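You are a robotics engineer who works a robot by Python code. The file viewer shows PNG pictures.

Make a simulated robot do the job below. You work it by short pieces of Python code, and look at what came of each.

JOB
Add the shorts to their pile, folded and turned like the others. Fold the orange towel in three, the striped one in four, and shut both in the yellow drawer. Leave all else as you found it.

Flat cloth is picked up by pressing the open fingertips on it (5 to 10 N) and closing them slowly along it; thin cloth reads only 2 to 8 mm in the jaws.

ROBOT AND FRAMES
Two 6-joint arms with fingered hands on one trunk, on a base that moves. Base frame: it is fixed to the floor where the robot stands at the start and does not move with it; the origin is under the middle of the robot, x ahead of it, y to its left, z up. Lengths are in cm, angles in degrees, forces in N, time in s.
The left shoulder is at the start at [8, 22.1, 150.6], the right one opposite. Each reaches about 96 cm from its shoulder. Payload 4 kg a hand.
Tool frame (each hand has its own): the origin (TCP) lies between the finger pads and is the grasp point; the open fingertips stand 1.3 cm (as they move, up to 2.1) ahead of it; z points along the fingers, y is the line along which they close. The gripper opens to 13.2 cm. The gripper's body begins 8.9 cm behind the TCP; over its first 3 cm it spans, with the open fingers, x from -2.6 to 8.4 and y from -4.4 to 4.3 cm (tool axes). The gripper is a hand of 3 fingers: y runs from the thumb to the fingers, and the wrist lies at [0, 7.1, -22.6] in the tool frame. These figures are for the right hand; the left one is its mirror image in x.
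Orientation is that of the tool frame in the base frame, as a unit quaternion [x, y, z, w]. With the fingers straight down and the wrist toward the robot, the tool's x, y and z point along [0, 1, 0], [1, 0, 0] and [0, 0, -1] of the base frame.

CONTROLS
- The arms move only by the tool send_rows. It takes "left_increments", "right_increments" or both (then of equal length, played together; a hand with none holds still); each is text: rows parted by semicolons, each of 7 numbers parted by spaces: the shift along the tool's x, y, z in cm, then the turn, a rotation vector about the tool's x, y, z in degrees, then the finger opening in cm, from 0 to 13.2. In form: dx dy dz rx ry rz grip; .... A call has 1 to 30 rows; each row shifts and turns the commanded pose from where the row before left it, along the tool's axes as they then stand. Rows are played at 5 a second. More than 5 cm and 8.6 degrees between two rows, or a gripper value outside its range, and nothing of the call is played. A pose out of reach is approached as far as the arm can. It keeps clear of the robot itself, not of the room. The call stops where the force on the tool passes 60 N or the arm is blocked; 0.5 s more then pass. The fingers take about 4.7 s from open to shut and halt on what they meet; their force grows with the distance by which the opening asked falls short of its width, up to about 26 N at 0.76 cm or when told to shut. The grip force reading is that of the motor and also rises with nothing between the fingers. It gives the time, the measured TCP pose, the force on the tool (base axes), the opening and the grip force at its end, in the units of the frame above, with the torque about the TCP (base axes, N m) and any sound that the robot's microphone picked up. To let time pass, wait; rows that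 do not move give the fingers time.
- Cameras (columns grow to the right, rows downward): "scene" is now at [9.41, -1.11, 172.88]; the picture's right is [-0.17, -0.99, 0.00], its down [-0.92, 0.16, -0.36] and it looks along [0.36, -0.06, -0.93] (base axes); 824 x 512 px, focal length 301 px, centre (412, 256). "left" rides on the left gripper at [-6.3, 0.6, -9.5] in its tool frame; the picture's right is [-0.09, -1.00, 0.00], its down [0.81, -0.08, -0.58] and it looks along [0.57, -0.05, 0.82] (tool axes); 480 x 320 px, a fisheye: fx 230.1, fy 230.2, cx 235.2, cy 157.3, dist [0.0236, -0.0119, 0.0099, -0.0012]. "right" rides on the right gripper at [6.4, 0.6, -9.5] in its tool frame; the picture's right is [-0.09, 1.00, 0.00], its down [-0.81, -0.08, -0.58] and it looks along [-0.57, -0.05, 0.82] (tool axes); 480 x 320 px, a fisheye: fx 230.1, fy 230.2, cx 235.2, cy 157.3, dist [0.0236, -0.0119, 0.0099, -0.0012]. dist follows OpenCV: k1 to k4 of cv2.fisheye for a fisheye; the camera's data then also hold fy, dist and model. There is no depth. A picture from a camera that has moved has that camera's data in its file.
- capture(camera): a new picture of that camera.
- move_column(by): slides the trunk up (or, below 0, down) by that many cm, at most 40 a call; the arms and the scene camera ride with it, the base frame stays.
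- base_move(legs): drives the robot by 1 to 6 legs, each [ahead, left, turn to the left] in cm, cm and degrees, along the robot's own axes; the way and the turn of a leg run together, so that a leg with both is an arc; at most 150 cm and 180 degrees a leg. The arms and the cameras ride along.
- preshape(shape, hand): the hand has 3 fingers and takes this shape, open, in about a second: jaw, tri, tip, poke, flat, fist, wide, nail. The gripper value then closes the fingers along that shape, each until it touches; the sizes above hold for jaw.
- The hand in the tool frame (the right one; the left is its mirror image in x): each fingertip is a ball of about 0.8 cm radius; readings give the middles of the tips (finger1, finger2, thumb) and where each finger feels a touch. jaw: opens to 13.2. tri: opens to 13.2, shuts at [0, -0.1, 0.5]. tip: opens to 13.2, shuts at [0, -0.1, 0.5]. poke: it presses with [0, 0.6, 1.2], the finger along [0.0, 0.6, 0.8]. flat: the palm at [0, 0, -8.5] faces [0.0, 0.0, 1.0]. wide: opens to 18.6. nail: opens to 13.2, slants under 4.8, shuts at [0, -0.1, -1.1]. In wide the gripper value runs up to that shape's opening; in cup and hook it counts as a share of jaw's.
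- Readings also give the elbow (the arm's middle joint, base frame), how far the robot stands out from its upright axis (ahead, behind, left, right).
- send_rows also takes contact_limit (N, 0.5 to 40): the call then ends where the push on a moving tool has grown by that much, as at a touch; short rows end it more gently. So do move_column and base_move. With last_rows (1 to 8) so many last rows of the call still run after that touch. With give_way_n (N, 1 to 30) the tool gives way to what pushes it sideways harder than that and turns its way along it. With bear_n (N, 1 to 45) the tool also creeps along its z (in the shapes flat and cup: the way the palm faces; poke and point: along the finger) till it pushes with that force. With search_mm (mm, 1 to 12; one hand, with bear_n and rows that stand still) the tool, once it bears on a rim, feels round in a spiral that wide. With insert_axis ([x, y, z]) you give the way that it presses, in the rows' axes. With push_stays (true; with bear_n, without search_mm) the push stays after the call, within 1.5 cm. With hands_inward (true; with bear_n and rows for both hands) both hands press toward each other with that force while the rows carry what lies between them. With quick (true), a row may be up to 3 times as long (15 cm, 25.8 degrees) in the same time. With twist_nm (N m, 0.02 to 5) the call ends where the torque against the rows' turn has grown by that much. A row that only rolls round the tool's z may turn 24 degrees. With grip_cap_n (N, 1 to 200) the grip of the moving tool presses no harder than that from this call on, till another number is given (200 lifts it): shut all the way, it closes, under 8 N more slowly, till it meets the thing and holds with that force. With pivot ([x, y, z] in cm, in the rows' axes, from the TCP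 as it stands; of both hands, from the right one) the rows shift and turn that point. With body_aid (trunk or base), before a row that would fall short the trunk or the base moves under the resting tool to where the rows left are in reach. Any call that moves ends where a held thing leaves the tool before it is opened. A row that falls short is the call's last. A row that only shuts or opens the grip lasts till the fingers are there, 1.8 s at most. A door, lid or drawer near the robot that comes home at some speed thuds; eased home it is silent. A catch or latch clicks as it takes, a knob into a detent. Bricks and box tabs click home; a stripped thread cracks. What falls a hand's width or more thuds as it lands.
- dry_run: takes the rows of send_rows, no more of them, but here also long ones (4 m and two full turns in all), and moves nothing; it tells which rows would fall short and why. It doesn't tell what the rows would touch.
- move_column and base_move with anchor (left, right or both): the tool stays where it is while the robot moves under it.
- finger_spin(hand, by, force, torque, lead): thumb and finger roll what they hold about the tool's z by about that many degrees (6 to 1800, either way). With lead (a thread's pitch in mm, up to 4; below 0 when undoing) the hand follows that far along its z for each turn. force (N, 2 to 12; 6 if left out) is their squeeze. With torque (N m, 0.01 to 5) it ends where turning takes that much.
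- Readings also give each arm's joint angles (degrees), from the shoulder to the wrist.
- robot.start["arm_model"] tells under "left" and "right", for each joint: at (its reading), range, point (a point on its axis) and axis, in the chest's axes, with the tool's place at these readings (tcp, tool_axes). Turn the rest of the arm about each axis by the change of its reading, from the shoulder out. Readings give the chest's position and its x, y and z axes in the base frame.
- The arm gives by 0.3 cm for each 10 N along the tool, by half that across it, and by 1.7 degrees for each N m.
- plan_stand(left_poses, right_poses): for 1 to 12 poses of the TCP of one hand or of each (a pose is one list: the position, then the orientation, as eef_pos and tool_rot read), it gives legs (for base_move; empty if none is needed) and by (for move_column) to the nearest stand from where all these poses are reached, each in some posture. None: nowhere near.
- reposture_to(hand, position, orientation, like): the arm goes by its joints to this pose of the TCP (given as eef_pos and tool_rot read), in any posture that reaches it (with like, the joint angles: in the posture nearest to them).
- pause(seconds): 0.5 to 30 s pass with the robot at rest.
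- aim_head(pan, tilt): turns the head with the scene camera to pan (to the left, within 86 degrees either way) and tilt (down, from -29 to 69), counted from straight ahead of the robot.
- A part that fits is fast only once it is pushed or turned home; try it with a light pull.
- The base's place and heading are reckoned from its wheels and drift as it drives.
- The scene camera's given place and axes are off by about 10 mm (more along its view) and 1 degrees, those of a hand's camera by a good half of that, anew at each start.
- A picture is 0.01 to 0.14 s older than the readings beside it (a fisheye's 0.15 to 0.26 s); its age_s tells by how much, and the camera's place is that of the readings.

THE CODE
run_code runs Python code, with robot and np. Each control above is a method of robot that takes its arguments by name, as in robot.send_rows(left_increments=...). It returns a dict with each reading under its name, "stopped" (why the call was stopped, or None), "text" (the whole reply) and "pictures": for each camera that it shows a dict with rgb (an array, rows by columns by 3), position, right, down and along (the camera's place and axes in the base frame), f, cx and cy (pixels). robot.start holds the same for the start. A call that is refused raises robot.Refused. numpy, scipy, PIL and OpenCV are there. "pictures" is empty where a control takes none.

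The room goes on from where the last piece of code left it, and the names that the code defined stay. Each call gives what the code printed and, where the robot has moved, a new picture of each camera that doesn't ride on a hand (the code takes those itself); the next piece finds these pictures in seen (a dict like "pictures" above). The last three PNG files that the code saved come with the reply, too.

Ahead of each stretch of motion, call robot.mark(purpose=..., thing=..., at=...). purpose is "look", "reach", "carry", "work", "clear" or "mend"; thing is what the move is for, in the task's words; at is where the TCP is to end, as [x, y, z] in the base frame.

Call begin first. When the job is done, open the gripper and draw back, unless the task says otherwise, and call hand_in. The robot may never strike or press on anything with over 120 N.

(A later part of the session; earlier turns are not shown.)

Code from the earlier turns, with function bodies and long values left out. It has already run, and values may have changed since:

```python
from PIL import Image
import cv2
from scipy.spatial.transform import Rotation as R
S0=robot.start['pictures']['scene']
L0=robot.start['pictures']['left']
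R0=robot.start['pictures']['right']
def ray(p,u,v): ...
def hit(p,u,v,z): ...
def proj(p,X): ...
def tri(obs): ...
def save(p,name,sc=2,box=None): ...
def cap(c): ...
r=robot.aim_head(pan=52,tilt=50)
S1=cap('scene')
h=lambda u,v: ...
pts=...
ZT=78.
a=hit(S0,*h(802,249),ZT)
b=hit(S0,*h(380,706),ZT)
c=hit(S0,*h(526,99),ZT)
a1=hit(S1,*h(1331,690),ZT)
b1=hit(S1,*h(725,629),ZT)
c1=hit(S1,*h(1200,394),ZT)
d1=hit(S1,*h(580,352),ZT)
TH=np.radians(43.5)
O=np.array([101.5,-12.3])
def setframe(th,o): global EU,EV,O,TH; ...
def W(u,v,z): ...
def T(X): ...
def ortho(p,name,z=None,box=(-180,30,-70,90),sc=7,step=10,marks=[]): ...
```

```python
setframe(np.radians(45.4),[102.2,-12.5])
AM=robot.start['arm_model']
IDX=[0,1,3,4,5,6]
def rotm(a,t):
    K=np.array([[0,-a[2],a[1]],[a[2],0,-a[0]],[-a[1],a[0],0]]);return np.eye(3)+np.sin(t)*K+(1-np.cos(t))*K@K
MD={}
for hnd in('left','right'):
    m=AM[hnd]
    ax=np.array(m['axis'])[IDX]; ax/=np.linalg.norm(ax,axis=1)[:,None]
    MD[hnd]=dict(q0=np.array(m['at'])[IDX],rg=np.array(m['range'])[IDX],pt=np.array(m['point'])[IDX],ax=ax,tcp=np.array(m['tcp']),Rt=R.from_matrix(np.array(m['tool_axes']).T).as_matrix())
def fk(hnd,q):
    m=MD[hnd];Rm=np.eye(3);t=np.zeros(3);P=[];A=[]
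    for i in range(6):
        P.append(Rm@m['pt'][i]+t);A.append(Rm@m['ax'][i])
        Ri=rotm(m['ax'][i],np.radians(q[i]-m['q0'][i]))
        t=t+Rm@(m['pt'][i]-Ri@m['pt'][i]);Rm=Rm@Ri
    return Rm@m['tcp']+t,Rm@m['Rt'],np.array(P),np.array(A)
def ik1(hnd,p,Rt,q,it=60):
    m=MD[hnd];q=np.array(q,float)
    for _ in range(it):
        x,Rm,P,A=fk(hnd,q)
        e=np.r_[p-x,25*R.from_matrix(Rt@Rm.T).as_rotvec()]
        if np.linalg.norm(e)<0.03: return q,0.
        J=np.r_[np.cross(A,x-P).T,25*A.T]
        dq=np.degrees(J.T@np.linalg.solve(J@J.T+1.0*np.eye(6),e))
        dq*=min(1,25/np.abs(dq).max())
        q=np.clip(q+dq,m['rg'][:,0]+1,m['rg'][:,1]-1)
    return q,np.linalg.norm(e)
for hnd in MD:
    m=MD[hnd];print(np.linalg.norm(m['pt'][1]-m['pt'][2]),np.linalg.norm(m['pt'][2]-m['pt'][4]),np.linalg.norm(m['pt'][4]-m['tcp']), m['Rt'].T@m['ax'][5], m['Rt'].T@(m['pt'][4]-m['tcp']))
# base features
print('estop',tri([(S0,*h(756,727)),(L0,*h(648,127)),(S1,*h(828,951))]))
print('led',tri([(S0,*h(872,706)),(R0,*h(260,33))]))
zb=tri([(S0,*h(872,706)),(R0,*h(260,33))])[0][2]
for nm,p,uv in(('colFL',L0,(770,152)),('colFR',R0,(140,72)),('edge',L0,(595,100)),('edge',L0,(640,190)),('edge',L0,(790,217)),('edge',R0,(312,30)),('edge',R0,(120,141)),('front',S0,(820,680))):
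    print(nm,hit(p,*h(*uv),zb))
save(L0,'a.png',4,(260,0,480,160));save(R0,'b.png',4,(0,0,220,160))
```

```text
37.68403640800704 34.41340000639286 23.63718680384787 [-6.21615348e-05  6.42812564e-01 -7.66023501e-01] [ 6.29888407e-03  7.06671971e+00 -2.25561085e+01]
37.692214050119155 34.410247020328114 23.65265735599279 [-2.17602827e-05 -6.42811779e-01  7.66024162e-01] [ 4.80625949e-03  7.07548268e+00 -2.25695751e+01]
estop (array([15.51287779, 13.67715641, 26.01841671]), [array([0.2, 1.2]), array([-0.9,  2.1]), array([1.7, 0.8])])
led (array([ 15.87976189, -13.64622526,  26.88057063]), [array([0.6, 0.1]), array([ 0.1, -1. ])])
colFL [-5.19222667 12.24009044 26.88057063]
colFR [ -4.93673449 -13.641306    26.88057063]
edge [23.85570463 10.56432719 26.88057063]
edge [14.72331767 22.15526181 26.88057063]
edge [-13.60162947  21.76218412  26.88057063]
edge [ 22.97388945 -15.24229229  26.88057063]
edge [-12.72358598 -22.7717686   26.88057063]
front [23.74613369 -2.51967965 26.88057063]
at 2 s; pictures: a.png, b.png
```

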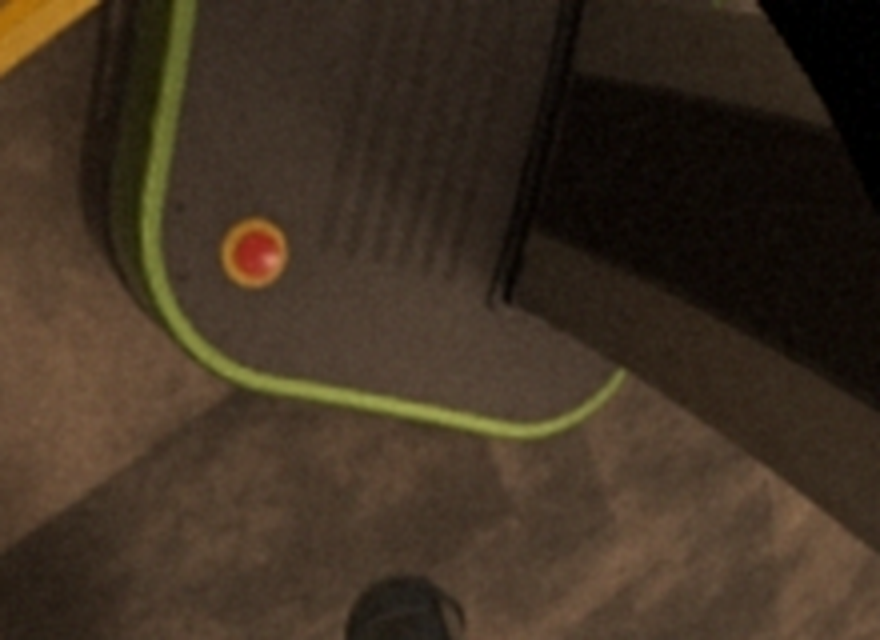

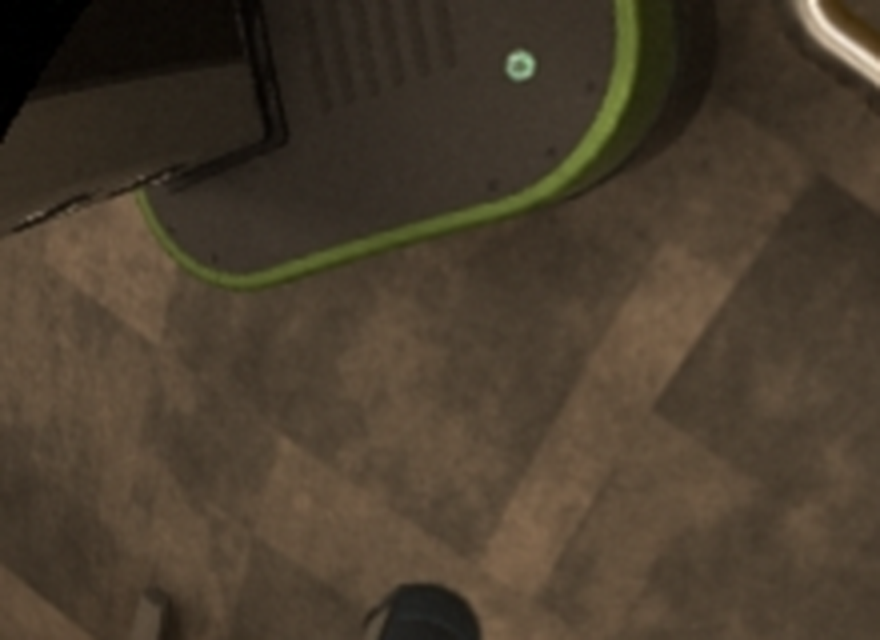

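```python
def toolR(yaw,lean=0,leandir=0):
    """hand down; tool y points along table direction 'yaw' (0=+v, 90=-u (left), -90=+u); fingers lean by 'lean' toward table direction 'leandir'"""
    a=TH+np.radians(yaw); y=np.array([np.cos(a),np.sin(a),0]); z=np.array([0,0,-1.]); x=np.cross(y,z)
    M=np.stack([x,y,z],1)
    if lean:
        b=TH+np.radians(leandir); d=np.array([np.cos(b),np.sin(b),0]); M=rotm(np.cross(z,d),np.radians(lean))@M
    return M
def chest(st):
    u,v,hd,z=st; a=TH+np.radians(hd)
    return W(u,v,z),rotm([0,0,1],a)
SEEDS=[[0,30,60,0,-100,0],[0,30,60,40,-90,80],[0,30,60,-40,-90,-80],[0,30,60,40,-90,-80],[0,30,60,-40,-90,80],[0,40,40,0,-40,150],[0,40,40,0,-40,-150]]
def ik(hnd,st,p,Rt,q=None):
    c,Rc=chest(st); pl=Rc.T@(p-c); Rl=Rc.T@Rt
    if q is not None: return ik1(hnd,pl,Rl,q)
    best=None
    for s_ in SEEDS:
        s_=np.array(s_,float); m=MD[hnd]; d=pl-m['pt'][1]; s_[0]=np.degrees(np.arctan2(d[1],d[0]))*np.sign(m['ax'][0][2])
        qq,e=ik1(hnd,pl,Rl,s_,40)
        if e==0 and qq[4]<0: return qq,0.
        if best is None or e<best[1]: best=(qq,e)
    return best
def body(hnd,st,q):
    c,Rc=chest(st); x,Rm,P,A=fk(hnd,q); sg=1 if hnd=='right' else -1
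    pts=[P[1],P[2],P[4],x+Rm@[0,2,-13],x,x+Rm@[6.4*sg,.6,-9.5]]
    pts=[c+Rc@p for p in pts]
    return [(pts[0],pts[1],7),(pts[1],pts[2],5),(pts[2],pts[3],4.5),(pts[3],pts[4],3.5),(pts[3],pts[5],2)]
def segd(a,b,c,d):
    t=np.linspace(0,1,14)[:,None]; A=a+(b-a)*t; B=c+(d-c)*t
    return np.sqrt(((A[:,None]-B[None])**2).sum(-1).min())
def clear(st,ql,qr):
    return min(segd(a,b,c,d)-r1-r2 for a,b,r1 in body('left',st,ql) for c,d,r2 in body('right',st,qr))
import time
t0=time.time()
res=[]
for far in('left','right'):
  for hd in (-40,-20,0,20,40):
    for u0 in (-150,-140,-130,-120,-110,-100,-90,-80):
      for z in (125,138):
        st=(u0,-19,hd,z); out=[]
        for ph in(1,-1):
            Pf=W(-121.5+ph*16,52,79);Pn=W(-121.5+ph*30,9,79)
            pl,pr=(Pf,Pn) if far=='left' else (Pn,Pf)
            ql,el=ik1('left',*(lambda c,Rc:(Rc.T@(pl-c),Rc.T@toolR(90)))(*chest(st)),[0,30,60,-40,-90,-80],50)
            qr,er=ik1('right',*(lambda c,Rc:(Rc.T@(pr-c),Rc.T@toolR(-90)))(*chest(st)),[0,30,60,-40,-90,80],50)
            out+=[round(el,1),round(er,1),round(clear(st,ql,qr),1)]
        if out[0]+out[1]<1 and out[2]>0 or out[3]+out[4]<1 and out[5]>0: print(far,st,[float(o) for o in out])
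print(time.time()-t0)
```

```text
left (-150, -19, 0, 125) [18.3, 25.4, 18.7, 0.9, 0.0, 11.2]
left (-140, -19, 0, 125) [12.1, 25.9, 21.2, 0.0, 0.0, 1.2]
left (-100, -19, 0, 125) [0.0, 0.0, 19.7, 0.0, 1.3, -1.8]
right (-150, -19, 0, 125) [7.7, 1.6, -3.0, 0.0, 0.0, 15.9]
right (-140, -19, 0, 125) [0.0, 0.0, -2.7, 0.0, 0.0, 21.3]
right (-100, -19, 0, 125) [0.0, 0.0, 3.1, 26.2, 13.9, 20.5]
right (-150, -19, 20, 125) [9.7, 0.0, 1.5, 0.0, 0.0, 12.4]
right (-150, -19, 20, 138) [16.0, 2.8, 4.9, 0.0, 0.0, 17.0]
right (-140, -19, 20, 125) [2.7, 0.0, -2.7, 0.0, 0.0, 18.4]
right (-140, -19, 20, 138) [8.5, 0.0, 2.6, 0.0, 0.0, 22.4]
right (-130, -19, 20, 138) [0.0, 0.0, 1.5, 0.0, 0.0, 28.5]
right (-110, -19, 20, 138) [0.0, 0.0, 0.1, 4.9, 5.3, 28.9]
right (-100, -19, 20, 138) [0.0, 0.0, 4.8, 7.0, 11.2, 27.9]
right (-90, -19, 20, 125) [0.0, 0.0, 5.5, 18.7, 12.5, 26.4]
right (-90, -19, 20, 138) [0.0, 0.0, 14.0, 5.4, 17.4, 27.0]
right (-80, -19, 20, 125) [0.0, 0.0, 12.2, 13.3, 19.5, 25.0]
right (-150, -19, 40, 125) [13.2, 2.0, 1.9, 0.0, 0.0, 8.4]
right (-150, -19, 40, 138) [18.2, 2.2, 4.3, 0.0, 0.0, 12.0]
right (-140, -19, 40, 125) [4.8, 3.7, 3.0, 0.0, 0.0, 14.7]
right (-140, -19, 40, 138) [10.6, 0.0, 4.3, 0.0, 0.0, 17.4]
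right (-130, -19, 40, 138) [2.5, 0.0, 3.8, 0.0, 0.0, 23.6]
right (-120, -19, 40, 138) [0.0, 0.0, -0.4, 0.0, 0.0, 30.0]
right (-100, -19, 40, 138) [0.0, 0.0, 0.1, 2.6, 3.9, 30.2]
right (-90, -19, 40, 125) [0.0, 0.0, 0.8, 12.1, 4.9, 30.0]
right (-90, -19, 40, 138) [0.0, 0.0, 5.8, 0.0, 10.3, 30.0]
right (-80, -19, 40, 125) [0.0, 0.0, 6.8, 72.3, 11.9, 29.5]
right (-80, -19, 40, 138) [0.0, 0.0, 12.3, 4.4, 16.6, 29.5]
4.163111448287964
at 2 s; pictures: none, as the robot has not moved
```

```python
from scipy.interpolate import PchipInterpolator
from scipy.spatial.transform import Slerp
last=r
def upd(r_):
    global last
    if 'left_eef_pos' in r_: last=r_
    return r_
def pose(hnd): return np.array(last[hnd+'_eef_pos'],float),R.from_quat(last[hnd+'_tool_rot']).as_matrix()
GR={'left':13.2,'right':13.2}
def stand():
    c=np.array(last['chest position']);ax=np.array(last['chest axes'])[0];t=T(c)
    return (t[0],t[1],np.degrees(np.arctan2(ax[1],ax[0])-TH),c[2])
def joints(hnd): return np.array(last[hnd+'_joint angles'])[IDX]
def brief(r_=None):
    r_=r_ or last
    print('t',r_['time_s'],'stopped',r_['stopped'],'stand',np.round(stand(),1))
    for hd in('left','right'):
        f=np.array(r_[hd+'_contact_force'])
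        print(' ',hd,np.round(T(r_[hd+'_eef_pos']),2),'F',np.round([f[:2]@EU,f[:2]@EV,f[2]],1),'grip',r_[hd+'_grip_width'],r_[hd+'_finger_force'],'tips',r_[hd+'_fingertips'],'q',np.round(joints(hd)))
    known=('time_s','left_','right_','trunk travel','robot x','stands out','chest ','head pan')
    for ln in r_['text'].split('\n'):
        if not ln.startswith(known) or 'touch' in ln: print('  >',ln)
def path(hnd,wps,start=None):
    """wps: list of (p,R,grip) (None = keep). returns f(s), knots by length"""
    p,Rm=start[:2] if start else pose(hnd); g=start[2] if start else GR[hnd]
    P=[p];Rs=[Rm];G=[g]
    for w in wps:
        P.append(P[-1] if w[0] is None else np.array(w[0],float));Rs.append(Rs[-1] if w[1] is None else w[1]);G.append(G[-1] if w[2] is None else w[2])
    d=[max(np.linalg.norm(P[i+1]-P[i]),np.degrees(R.from_matrix(Rs[i].T@Rs[i+1]).magnitude())*0.55,1e-3) for i in range(len(wps))]
    return np.array(P),Rs,np.array(G,float),np.array(d)
def sample(pa,knots,ss):
    P,Rs,G,_=pa
    pp=PchipInterpolator(knots,P)(ss) if len(P)>2 else P[0]+np.outer(ss,P[1]-P[0])
    rr=Slerp(knots,R.from_matrix(np.array(Rs)))(np.clip(ss,0,1)).as_matrix()
    return list(zip(pp,rr,np.interp(ss,knots,G)))
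def torows(seq):
    out=[]
    for (p0,R0_,_),(p1,R1,g) in zip(seq[:-1],seq[1:]):
        out.append(np.r_[R0_.T@(p1-p0),np.degrees(R.from_matrix(R0_.T@R1).as_rotvec()),np.clip(g,0,13.2)])
    return out
def txt(rows): return '; '.join(' '.join('%.3f'%x for x in r_) for r_ in rows)
def plan(L=None,Rr=None,step=3.5,n=None,starts={}):
    pas={k:path(k,w,starts.get(k)) for k,w in(('left',L),('right',Rr)) if w}
    if len(pas)==2 and len(pas['left'][3])==len(pas['right'][3]):
        d=np.maximum(pas['left'][3],pas['right'][3]); ds={'left':d,'right':d}
    else: ds={k:v[3] for k,v in pas.items()}
    tot=max(d.sum() for d in ds.values())
    n=n or max(2,int(np.ceil(tot/step))+1)
    while True:
        t=np.linspace(0,1,n+1); e=min(0.5,2.0/n)
        vel=np.minimum(1,np.minimum((t[:-1]+.5/n)/e,(1-t[:-1]-.5/n)/e)*0.8+0.2); ss=np.r_[0,np.cumsum(vel)]/vel.sum()
        seqs={k:sample(pas[k],np.r_[0,np.cumsum(ds[k])]/ds[k].sum(),np.clip(ss,0,1-1e-12)) for k in pas}
        rows={k:torows(v) for k,v in seqs.items()}
        if all(np.linalg.norm(x[:3])<4.9 and np.linalg.norm(x[3:6])<8.4 for v in rows.values() for x in v): break
        n+=1
    return seqs,rows
def simcheck(seqs,st=None,q0=None,verbose=True):
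    st=st or stand(); q={k:(q0[k] if q0 else joints(k)) for k in('left','right')}
    n=len(next(iter(seqs.values()))); worst=0;cl=99;ez=999;jump=0
    for i in range(n):
        for k in seqs:
            qq,e=ik(k,st,seqs[k][i][0],seqs[k][i][1],q[k]); worst=max(worst,e); 
            if i: jump=max(jump,np.abs(qq-q[k]).max())
            q[k]=qq; ez=min(ez,body(k,st,qq)[0][1][2])
        cl=min(cl,clear(st,q['left'],q['right']))
    if verbose: print('sim: n',n-1,'err %.1f clear %.1f elbowz %.1f jump %.0f'%(worst,cl,ez,jump),{k:np.round(v) for k,v in q.items()})
    return worst,cl,ez,jump,q
def dry(rows):
    k=int(np.ceil(len(next(iter(rows.values())))/30))
    r_=robot.dry_run(**{h_+'_increments':txt(v[:30]) for h_,v in rows.items()}); print('dry:',r_['text'][:700])
def play(rows,**kw):
    n=len(next(iter(rows.values())))
    for i in range(0,n,30):
        r_=upd(robot.send_rows(**{h_+'_increments':txt(v[i:i+30]) for h_,v in rows.items()},**kw))
        for h_,v in rows.items(): GR[h_]=float(v[min(i+29,n-1)][6])
        if r_['stopped']: break
    return r_
def RB(x,y,z):
    c,Rc=chest(stand()); p=c+Rc@[x,y,0]; p[2]=z; return p
def leg(u,v,hd,frm=None):
    if frm is None:
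        x,y,a=last['robot x, y, heading']
    else: x,y,a=frm
    d=W(u,v,0)[:2]-[x,y]; ar=np.radians(a)
    return [float(d@[np.cos(ar),np.sin(ar)]),float(d@[-np.sin(ar),np.cos(ar)]),float(np.degrees(TH)+hd-a)]
print(stand())
hd0=stand()[2]
seqs,rows=plan([(RB(39,14,87),toolR(hd0+25),10),(RB(30,26,93),toolR(hd0+90),6)],[(RB(40,-25,87),toolR(hd0-25),10),(RB(30,-26,93),toolR(hd0-90),6)])
simcheck(seqs);dry(rows)
```

```text
(np.float64(-81.2830190753525), np.float64(-62.67062876655925), np.float64(-45.4), np.float64(150.57))
sim: n 16 err 9.7 clear 18.2 elbowz 112.9 jump 7 {'left': array([  26.,  -21.,  119.,   39., -113.,   75.]), 'right': array([  26.,  -20.,  119.,   39., -113.,   75.])}
dry: left hand would fall short: row 2, 3, 4, 5, 6, 8 (row 2: joint 5 at its end (1 is at the shoulder); short by 1.2 cm and 2.0 degrees; another posture of the arm reaches the last pose; with body_aid the robot looks for a place from which the rows are in reach)
right hand would fall short: row 2, 3, 4, 5, 6, 7, 8, 9, 10, 11, 13 (row 2: joint 5 at its end (1 is at the shoulder); short by 2.3 cm and 5.0 degrees; another posture of the arm reaches the last pose; with body_aid the robot looks for a place from which the rows are in reach)
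left fingertips at the last pose, as now bent (base frame): [[31.4, 33.4, 92.5], [29.0, 33.4, 92.5], [30.2, 18.5, 92.6]]
right fingertips at the last pose, as now
at 2 s; pictures: scene
```

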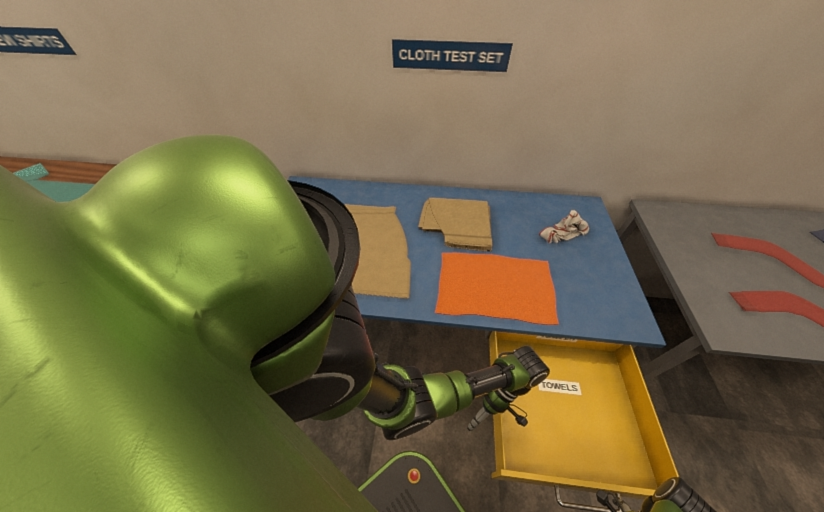

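```python
def dry(rows):
    import io
    r_=robot.dry_run(**{h_+'_increments':txt(v[:30]) for h_,v in rows.items()}); print('dry:','\n'.join(l for l in r_['text'].split('\n') if 'fingertips at' not in l)[:900])
seqs,rows=plan([(RB(39,12,84),toolR(hd0+25,10,hd0),11),(RB(35,19,88),toolR(hd0+65,8,hd0),8),(RB(30,27,92),toolR(hd0+90),6)],[(RB(41,-25.5,84),toolR(hd0-25,12,hd0),11),(RB(36,-26,88),toolR(hd0-65,8,hd0),8),(RB(30,-27,92),toolR(hd0-90),6)])
simcheck(seqs);dry(rows)
```

```text
sim: n 16 err 1.0 clear 18.2 elbowz 112.9 jump 7 {'left': array([  28.,  -20.,  117.,   38., -113.,   72.]), 'right': array([  28.,  -20.,  117.,   38., -114.,   72.])}
dry: every row is in reach
at 2 s; pictures: scene
```

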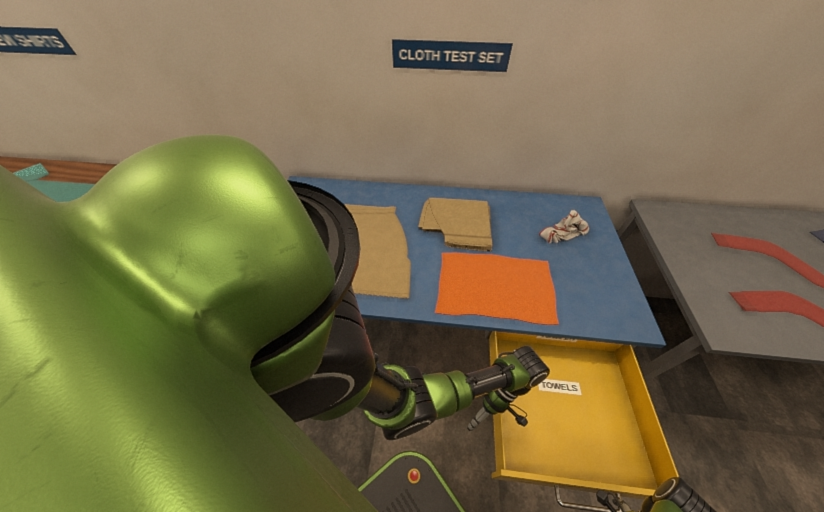

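```python
robot.mark(purpose='reach',thing='the shorts',at=list(RB(30,-27,92)))
play(rows);brief()
def arc(l):
    a,b,t=l; th=np.radians(t)
    if abs(th)<1e-3: return l
    V=np.array([[np.sin(th),-(1-np.cos(th))],[1-np.cos(th),np.sin(th)]])/th
    x=np.linalg.solve(V,[a,b]); return [float(x[0]),float(x[1]),t]
l=arc(leg(-106,-40,0));print(l)
robot.mark(purpose='reach',thing='the shorts',at=list(W(-79,-10,92)))
upd(robot.base_move(legs=[l]));brief()
upd(robot.aim_head(pan=0,tilt=58))
S2=cap('scene');save(S2,'a.png');ortho(S2,'b.png',box=(-170,10,-30,85),sc=8)
```

```text
t 5.5 stopped None stand [-81.5 -62.8 -45.4 150.6]
  left [-78.97 -22.47  91.9 ] F [ 0.4 -0.5 -0.5] grip 5.8 0.0 tips [[-1.21, 3.73, 0.54], [1.22, 3.71, 0.44], [0.02, -3.78, 0.37]] q [  28.  -20.  117.   38. -113.   72.]
  right [-41.03 -60.81  91.99] F [ 0.2 -0.4 -0.4] grip 5.98 0.0 tips [[1.2, 3.84, 0.56], [-1.19, 3.82, 0.51], [0.01, -3.93, 0.43]] q [  28.  -20.  117.   38. -113.   72.]
  > left joints allow a turn about the tool's z of: [0.0, -20.0]
  > right joints allow a turn about the tool's z of: [20.0, 0.0]
[11.483014977554175, 32.07292765983479, 45.8]
t 8.2 stopped None stand [-105.1  -40.9   -0.8  150.6]
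  left [-131.72  -10.36   92.  ] F [ 0.2  0.1 -0.5] grip 6.0 0.1 tips [[-1.2, 3.87, 0.48], [1.18, 3.77, 0.56], [0.02, -3.9, 0.4]] q [  28.  -20.  117.   38. -114.   72.]
  right [-77.76 -11.04  91.97] F [-0.1 -0.8  0.5] grip 5.98 0.0 tips [[1.2, 3.84, 0.56], [-1.19, 3.82, 0.51], [0.01, -3.93, 0.43]] q [  28.  -20.  117.   38. -114.   72.]
at 10 s; pictures: scene, a.png, b.png
```

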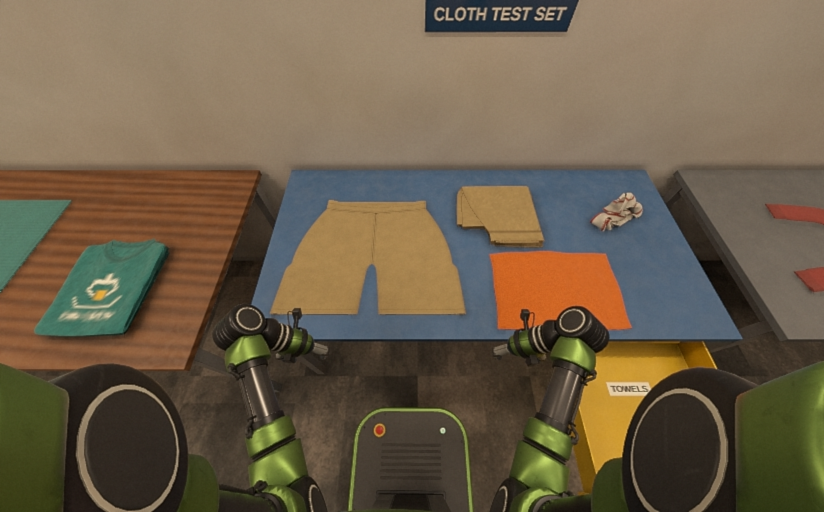

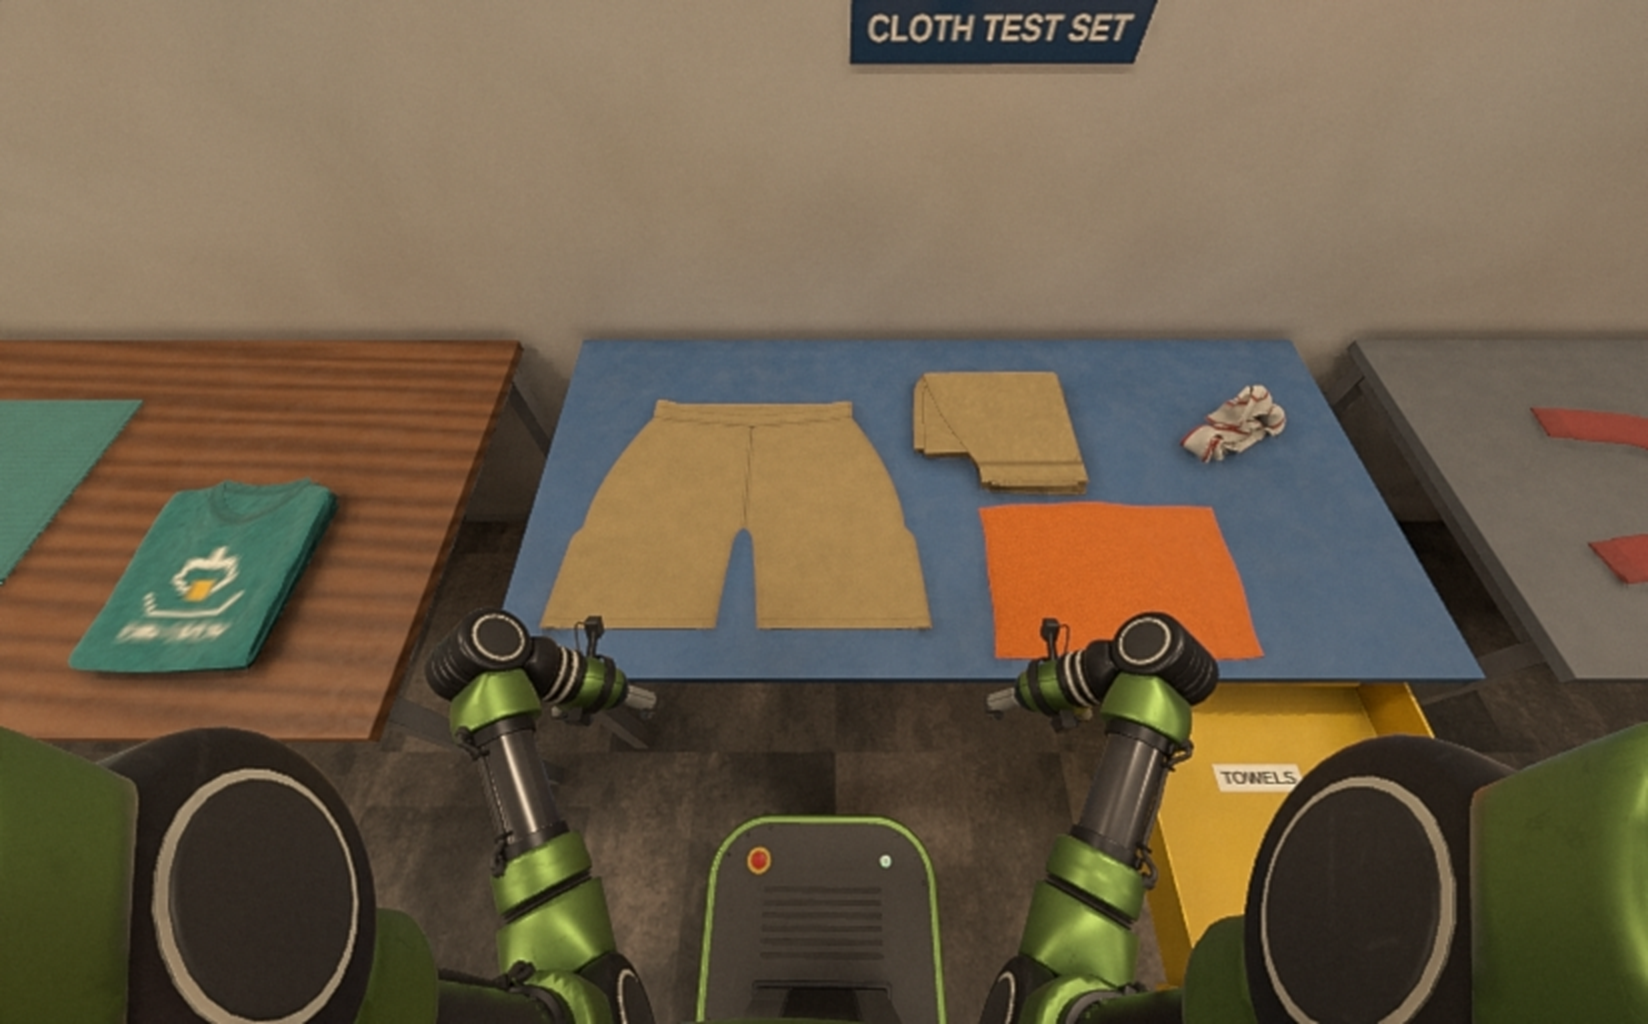

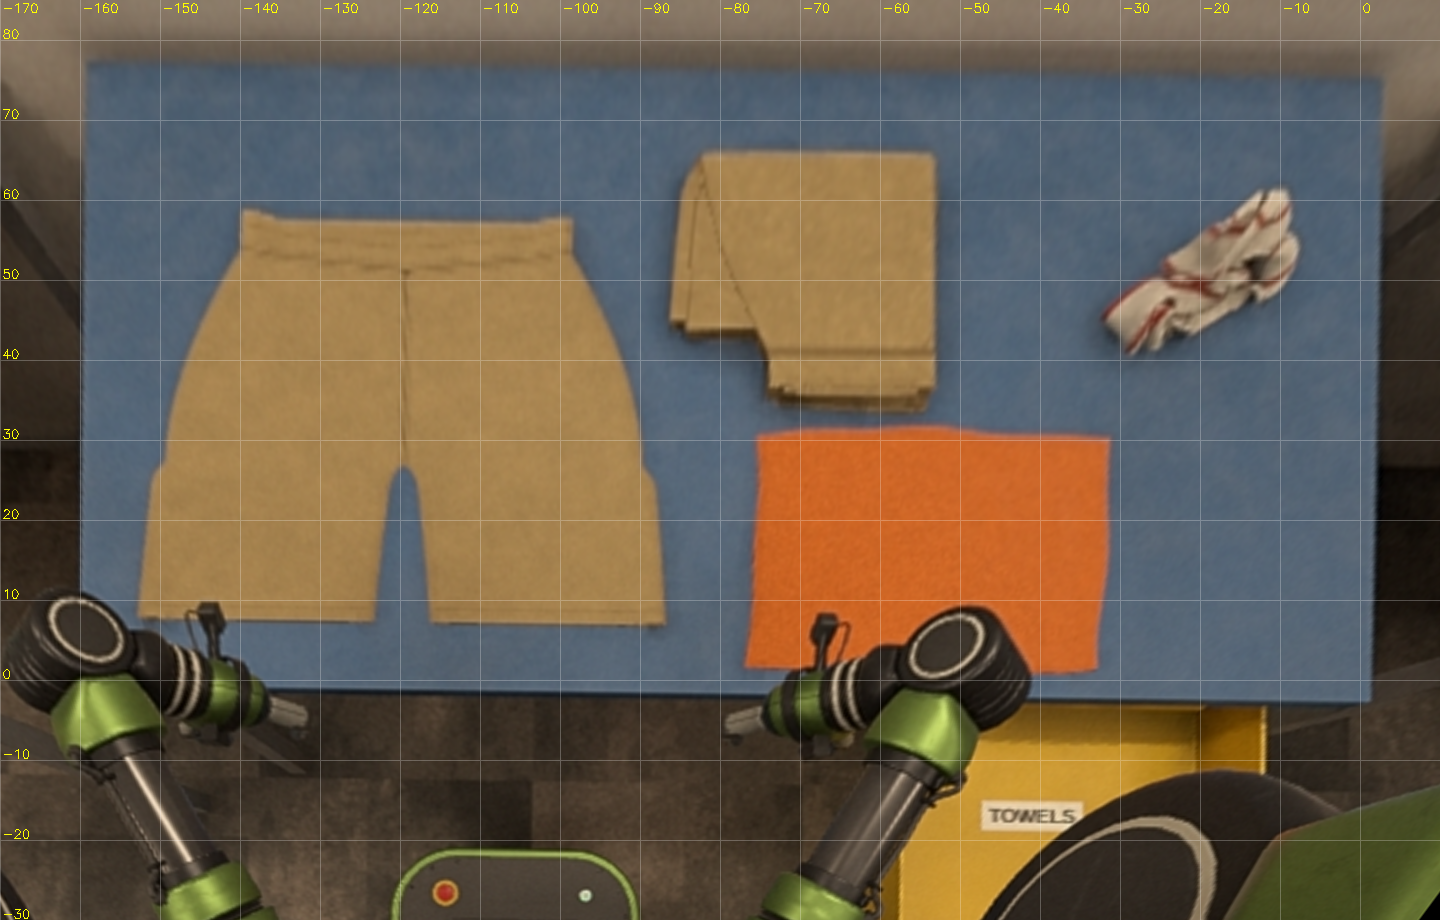

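```python
save(S2,'a.png',10,(445,175,560,255));save(S2,'b.png',6,(260,190,480,330))
print('leg foot',T(hit(S2,*h(641,745),0)), 'other',T(hit(S2,*h(555,780),0)))
pts={'tabFR':((802,249),(1484,677)),'tabBR':((526,99),(1291,340)),
'or1':((570,284),(1213,508)),'or2':((678,357),(1264,656)),'or3':((511,540),(997,658)),'or4':((399,449),(979,508)),
'sh':((441,573),(931,628)),'pileBR':((357,280),(1056,373)),'pileBL':((233,384),(926,373))}
for k,(a,b) in pts.items():
    X,e=tri([(S0,*h(*a)),(S2,*h(*b))]);print(k,np.round(T(X),1),e)
# camera check against base markers (estop/led in robot frame) 
c,Rc=chest(stand())
for nm,uv in(('estop',(758,860)),('led',(885,861))): print(nm,Rc.T@(hit(S2,*h(*uv),26.5)-c))
for nm,uv in(('estop',(756,727)),('led',(872,706))): print(nm,hit(S0,*h(*uv),26.5)-[.31,-.05,0])
for hd in('left','right'):
    p,Rm=pose(hd)
    print(hd,[np.round(proj(S2,p+Rm@np.array(t)),1) for t in last[hd+'_fingertips']], np.round(proj(S2,cap(hd)['position']),1))
save(S2,'c.png',5,(270,295,550,375))
```

```text
leg foot [-155.17349043    3.94936922    0.        ] other [-176.80101888   -4.63891507    0.        ]
tabFR [-5.  -4.  84.3] [array([0.2, 1.8]), array([ 1.8, -1.5])]
tabBR [-6.1 66.2 86.3] [array([0.2, 0.6]), array([ 0.4, -0.4])]
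or1 [-36.2  25.8  85.1] [array([0.3, 0.9]), array([ 0.6, -0.7])]
or2 [-37.1  -0.4  84.4] [array([0.4, 1.7]), array([ 1.3, -1.4])]
or3 [-77.7   0.3  82.9] [array([0.3, 1.5]), array([ 0.9, -1.2])]
or4 [-76.7  27.5  82.9] [array([0.1, 0.3]), array([ 0.1, -0.2])]
sh [-87.6   5.1  83.2] [array([0.3, 1.2]), array([ 0.7, -0.9])]
pileBR [-57.9  56.6  86.9] [array([0., 0.]), array([ 0., -0.])]
pileBL [-84.   56.6  86.8] [array([-0.5, -0.9]), array([-0.4,  0.7])]
estop [  15.78297284   14.12277223 -124.07      ]
led [  15.61814314  -12.84688389 -124.07      ]
estop [15.70050605 13.71175913 26.5       ]
led [ 15.67139417 -13.36668423  26.5       ]
left [array([297.6, 353.5]), array([296.2, 362.7]), array([325.7, 358.1])] [301.7 323.1]
right [array([526.6, 353.5]), array([528.4, 362.6]), array([498.5, 357.9])] [522.7 322.6]
at 10 s; pictures: a.png, b.png, c.png
```

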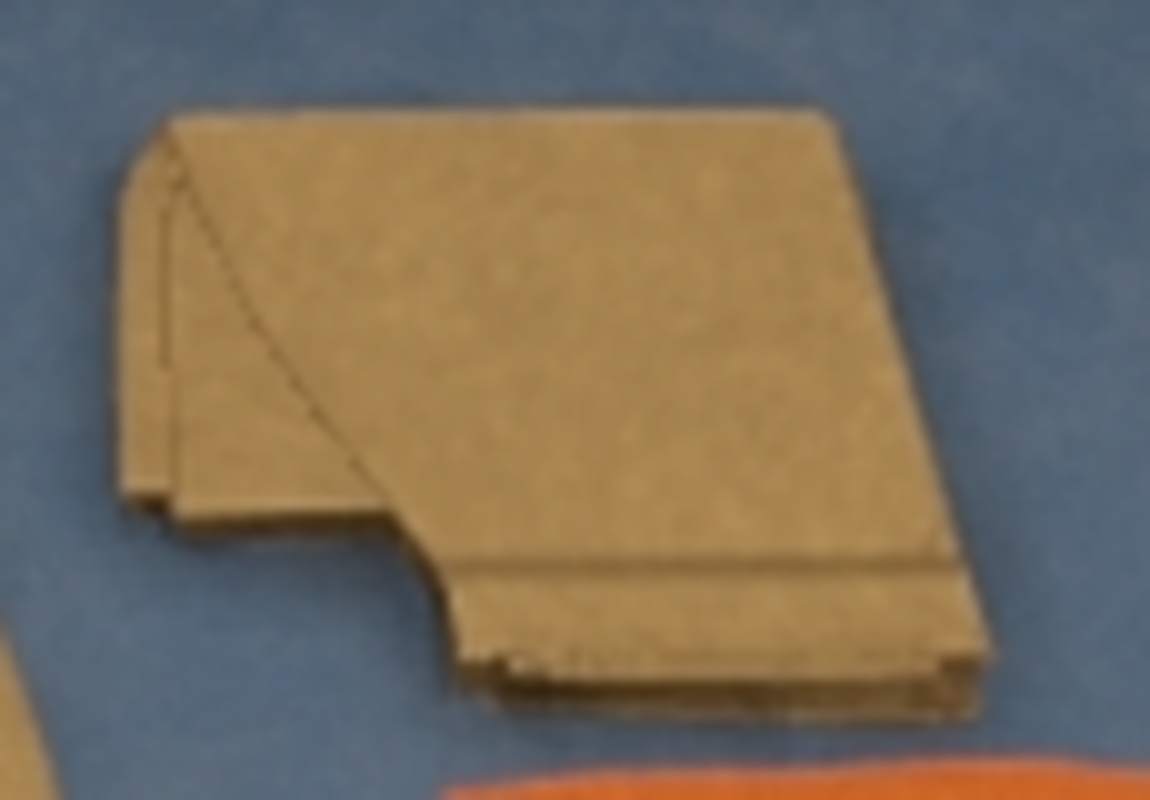

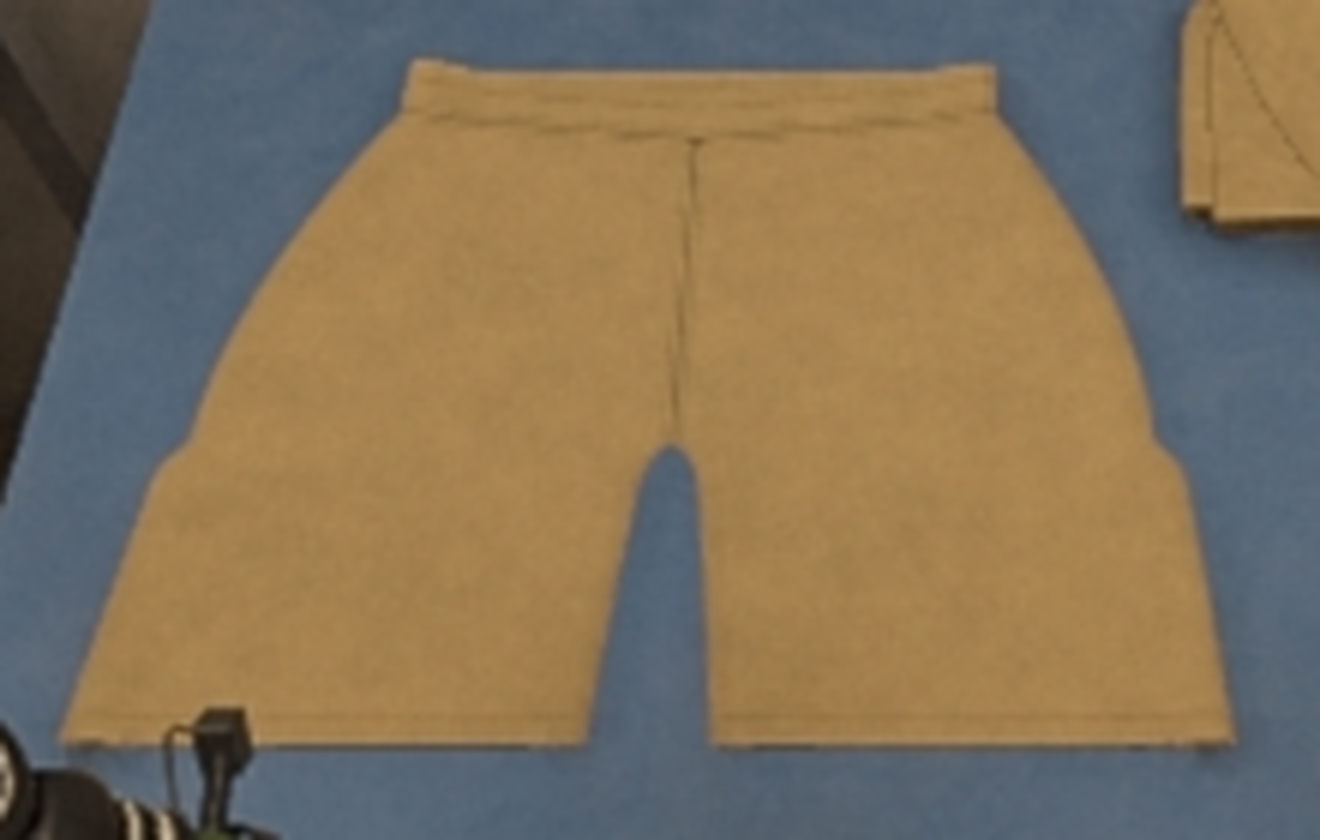

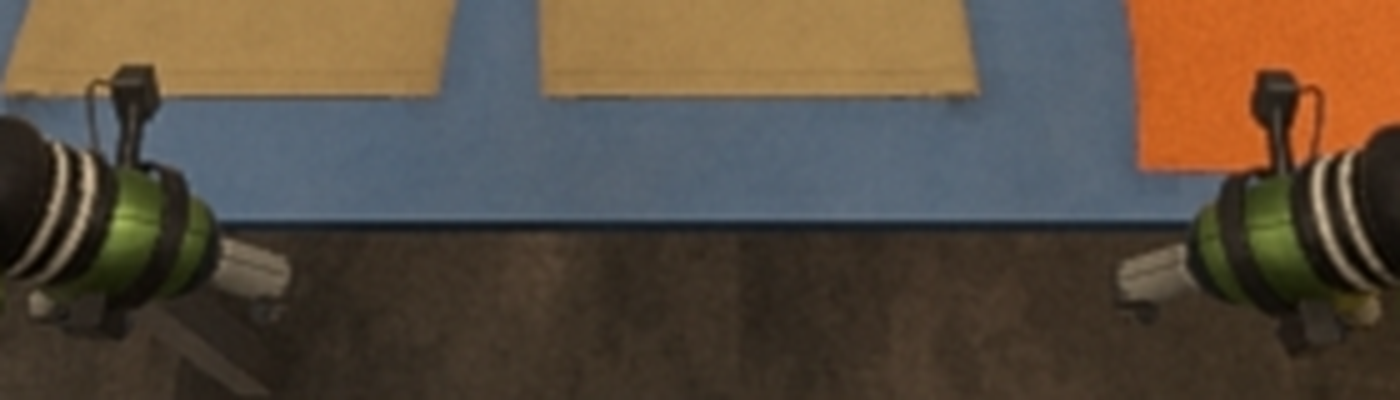

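```python
L2=cap('left');R2=cap('right')
for z in(76,78,80,82,84):
    print(z,[np.round(T(hit(L0,*h(*uv),z))[:2],1) for uv in((0,420),(70,478),(330,622))],[np.round(T(hit(S0,*h(*uv),z))[:2],1) for uv in((600,446),(380,706))], 'orange',[np.round(T(hit(L0,*h(*uv),z))[:2],1) for uv in((0,492),(80,553))])
save(L0,'a.png',5,(0,170,240,320));save(L2,'b.png');save(R2,'c.png')
```

```text
76 [array([-48. ,   2.2]), array([-54.2,   2.6]), array([-78.1,   3.6])] [array([-55.8,   4.9]), array([-108.3,    2.2])] orange [array([-48.5,  19.8]), array([-58.4,  21.8])]
78 [array([-49.2,  -3.6]), array([-54.4,  -3.3]), array([-74.2,  -2.5])] [array([-56.2,   3.6]), array([-107.6,    0.9])] orange [array([-49.6,  10.9]), array([-57.8,  12.6])]
80 [array([-50.5,  -9.5]), array([-54.5,  -9.3]), array([-70.2,  -8.6])] [array([-56.6,   2.3]), array([-106.9,   -0.3])] orange [array([-50.8,   2. ]), array([-57.2,   3.3])]
82 [array([-51.7, -15.4]), array([-54.7, -15.2]), array([-66.2, -14.7])] [array([-56.9,   1. ]), array([-106.2,   -1.5])] orange [array([-51.9,  -6.9]), array([-56.7,  -5.9])]
84 [array([-52.9, -21.2]), array([-54.8, -21.1]), array([-62.2, -20.8])] [array([-57.3,  -0.2]), array([-105.5,   -2.7])] orange [array([-53.1, -15.8]), array([-56.1, -15.2])]
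at 10 s; pictures: a.png, b.png, c.png
```

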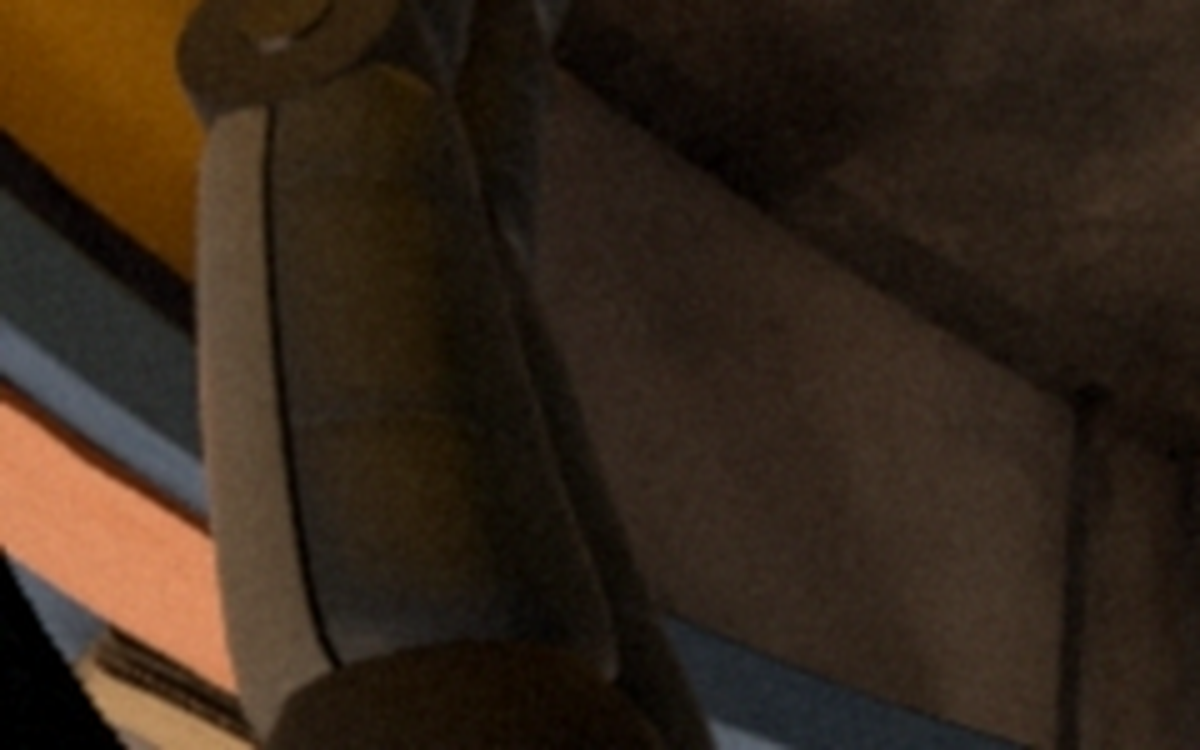

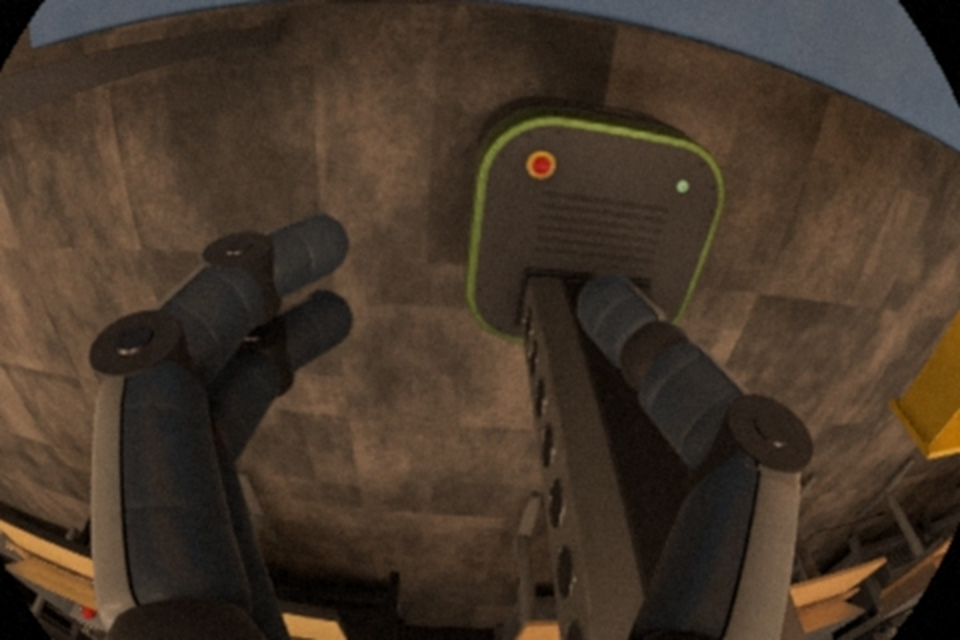

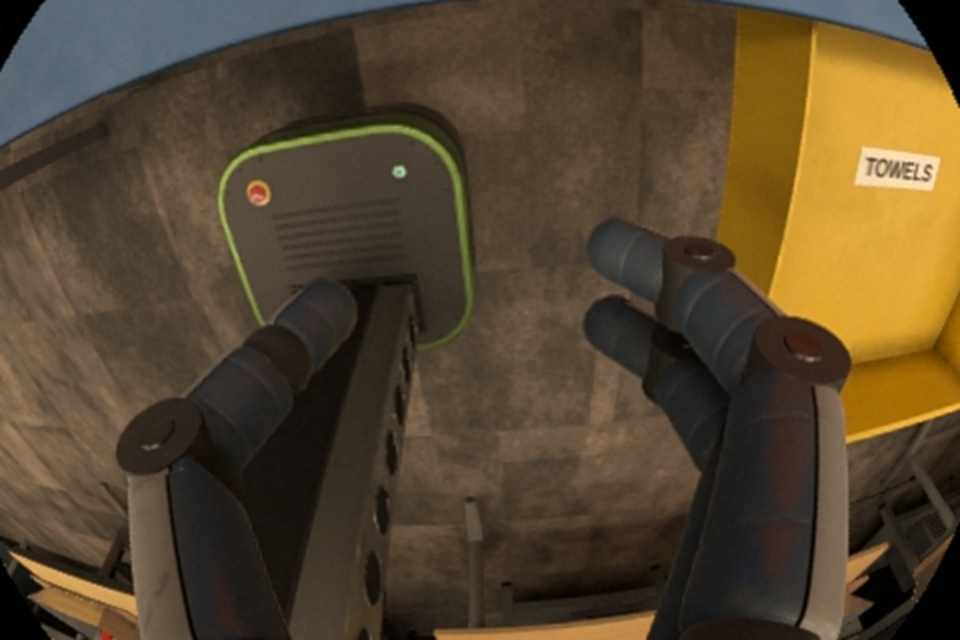

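```python
for z in(78,79,80,81,82,83):
    print(z,'edge L0',[np.round(T(hit(L0,*uv,z))[:2],1) for uv in((0,233),(40,262))],'S0',np.round(T(hit(S0,*h(600,452),z))[:2],1),'far orange L0',[np.round(T(hit(L0,*uv,z+.2))[:2],1) for uv in((0,279),(47,309))],'S0',np.round(T(hit(S0,*h(487,361),z+.2))[:2],1))
    print('     now: L2',[np.round(T(hit(L2,*h(*uv),z))[:2],1) for uv in((31,47),(600,22),(900,120))],'R2',np.round(T(hit(R2,*h(300,25),z))[:2],1),'S2',[np.round(T(hit(S2,*h(*uv),z))[:2],1) for uv in((700,678),(950,678))])
```

```text
78 edge L0 [array([-49.6,   4.3]), array([-56.4,   4.1])] S0 [-57.1   2.8] far orange L0 [array([-49.9,  46.8]), array([-66.1,  49.7])] S0 [-55.   32.9]
     now: L2 [array([-160.3,   -2.1]), array([-126.4,   -2.8]), array([-104.5,   -2.8])] R2 [-85.5  -2.9] S2 [array([-124.9,   -1.2]), array([-84.7,  -1.7])]
79 edge L0 [array([-50.1,   0.5]), array([-56.3,   0.4])] S0 [-57.2   2.2] far orange L0 [array([-50.5,  38.4]), array([-64.9,  41. ])] S0 [-55.2  31.9]
     now: L2 [array([-159.1,   -2.2]), array([-126.6,   -2.9]), array([-105.7,   -2.8])] R2 [-85.1  -3. ] S2 [array([-124.6,   -1.5]), array([-84.9,  -2. ])]
80 edge L0 [array([-50.7,  -3.2]), array([-56.2,  -3.4])] S0 [-57.4   1.5] far orange L0 [array([-51.,  30.]), array([-63.7,  32.3])] S0 [-55.4  31. ]
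     now: L2 [array([-157.9,   -2.3]), array([-126.9,   -2.9]), array([-106.9,   -2.9])] R2 [-84.8  -3. ] S2 [array([-124.4,   -1.8]), array([-85.1,  -2.3])]
81 edge L0 [array([-51.3,  -7. ]), array([-56. ,  -7.1])] S0 [-57.6   0.9] far orange L0 [array([-51.6,  21.6]), array([-62.6,  23.6])] S0 [-55.6  30. ]
     now: L2 [array([-156.7,   -2.3]), array([-127.2,   -3. ]), array([-108.1,   -3. ])] R2 [-84.4  -3.1] S2 [array([-124.2,   -2.1]), array([-85.3,  -2.6])]
82 edge L0 [array([-51.9, -10.8]), array([-55.9, -10.9])] S0 [-57.8   0.3] far orange L0 [array([-52.1,  13.3]), array([-61.4,  14.9])] S0 [-55.8  29.1]
     now: L2 [array([-155.5,   -2.4]), array([-127.4,   -3. ]), array([-109.3,   -3. ])] R2 [-84.1  -3.2] S2 [array([-124. ,   -2.4]), array([-85.6,  -2.9])]
83 edge L0 [array([-52.5, -14.5]), array([-55.7, -14.6])] S0 [-58.   -0.4] far orange L0 [array([-52.7,   4.9]), array([-60.2,   6.2])] S0 [-56.   28.1]
     now: L2 [array([-154.4,   -2.5]), array([-127.7,   -3.1]), array([-110.5,   -3.1])] R2 [-83.7  -3.3] S2 [array([-123.8,   -2.7]), array([-85.8,  -3.2])]
at 10 s; pictures: none, as the robot has not moved
```

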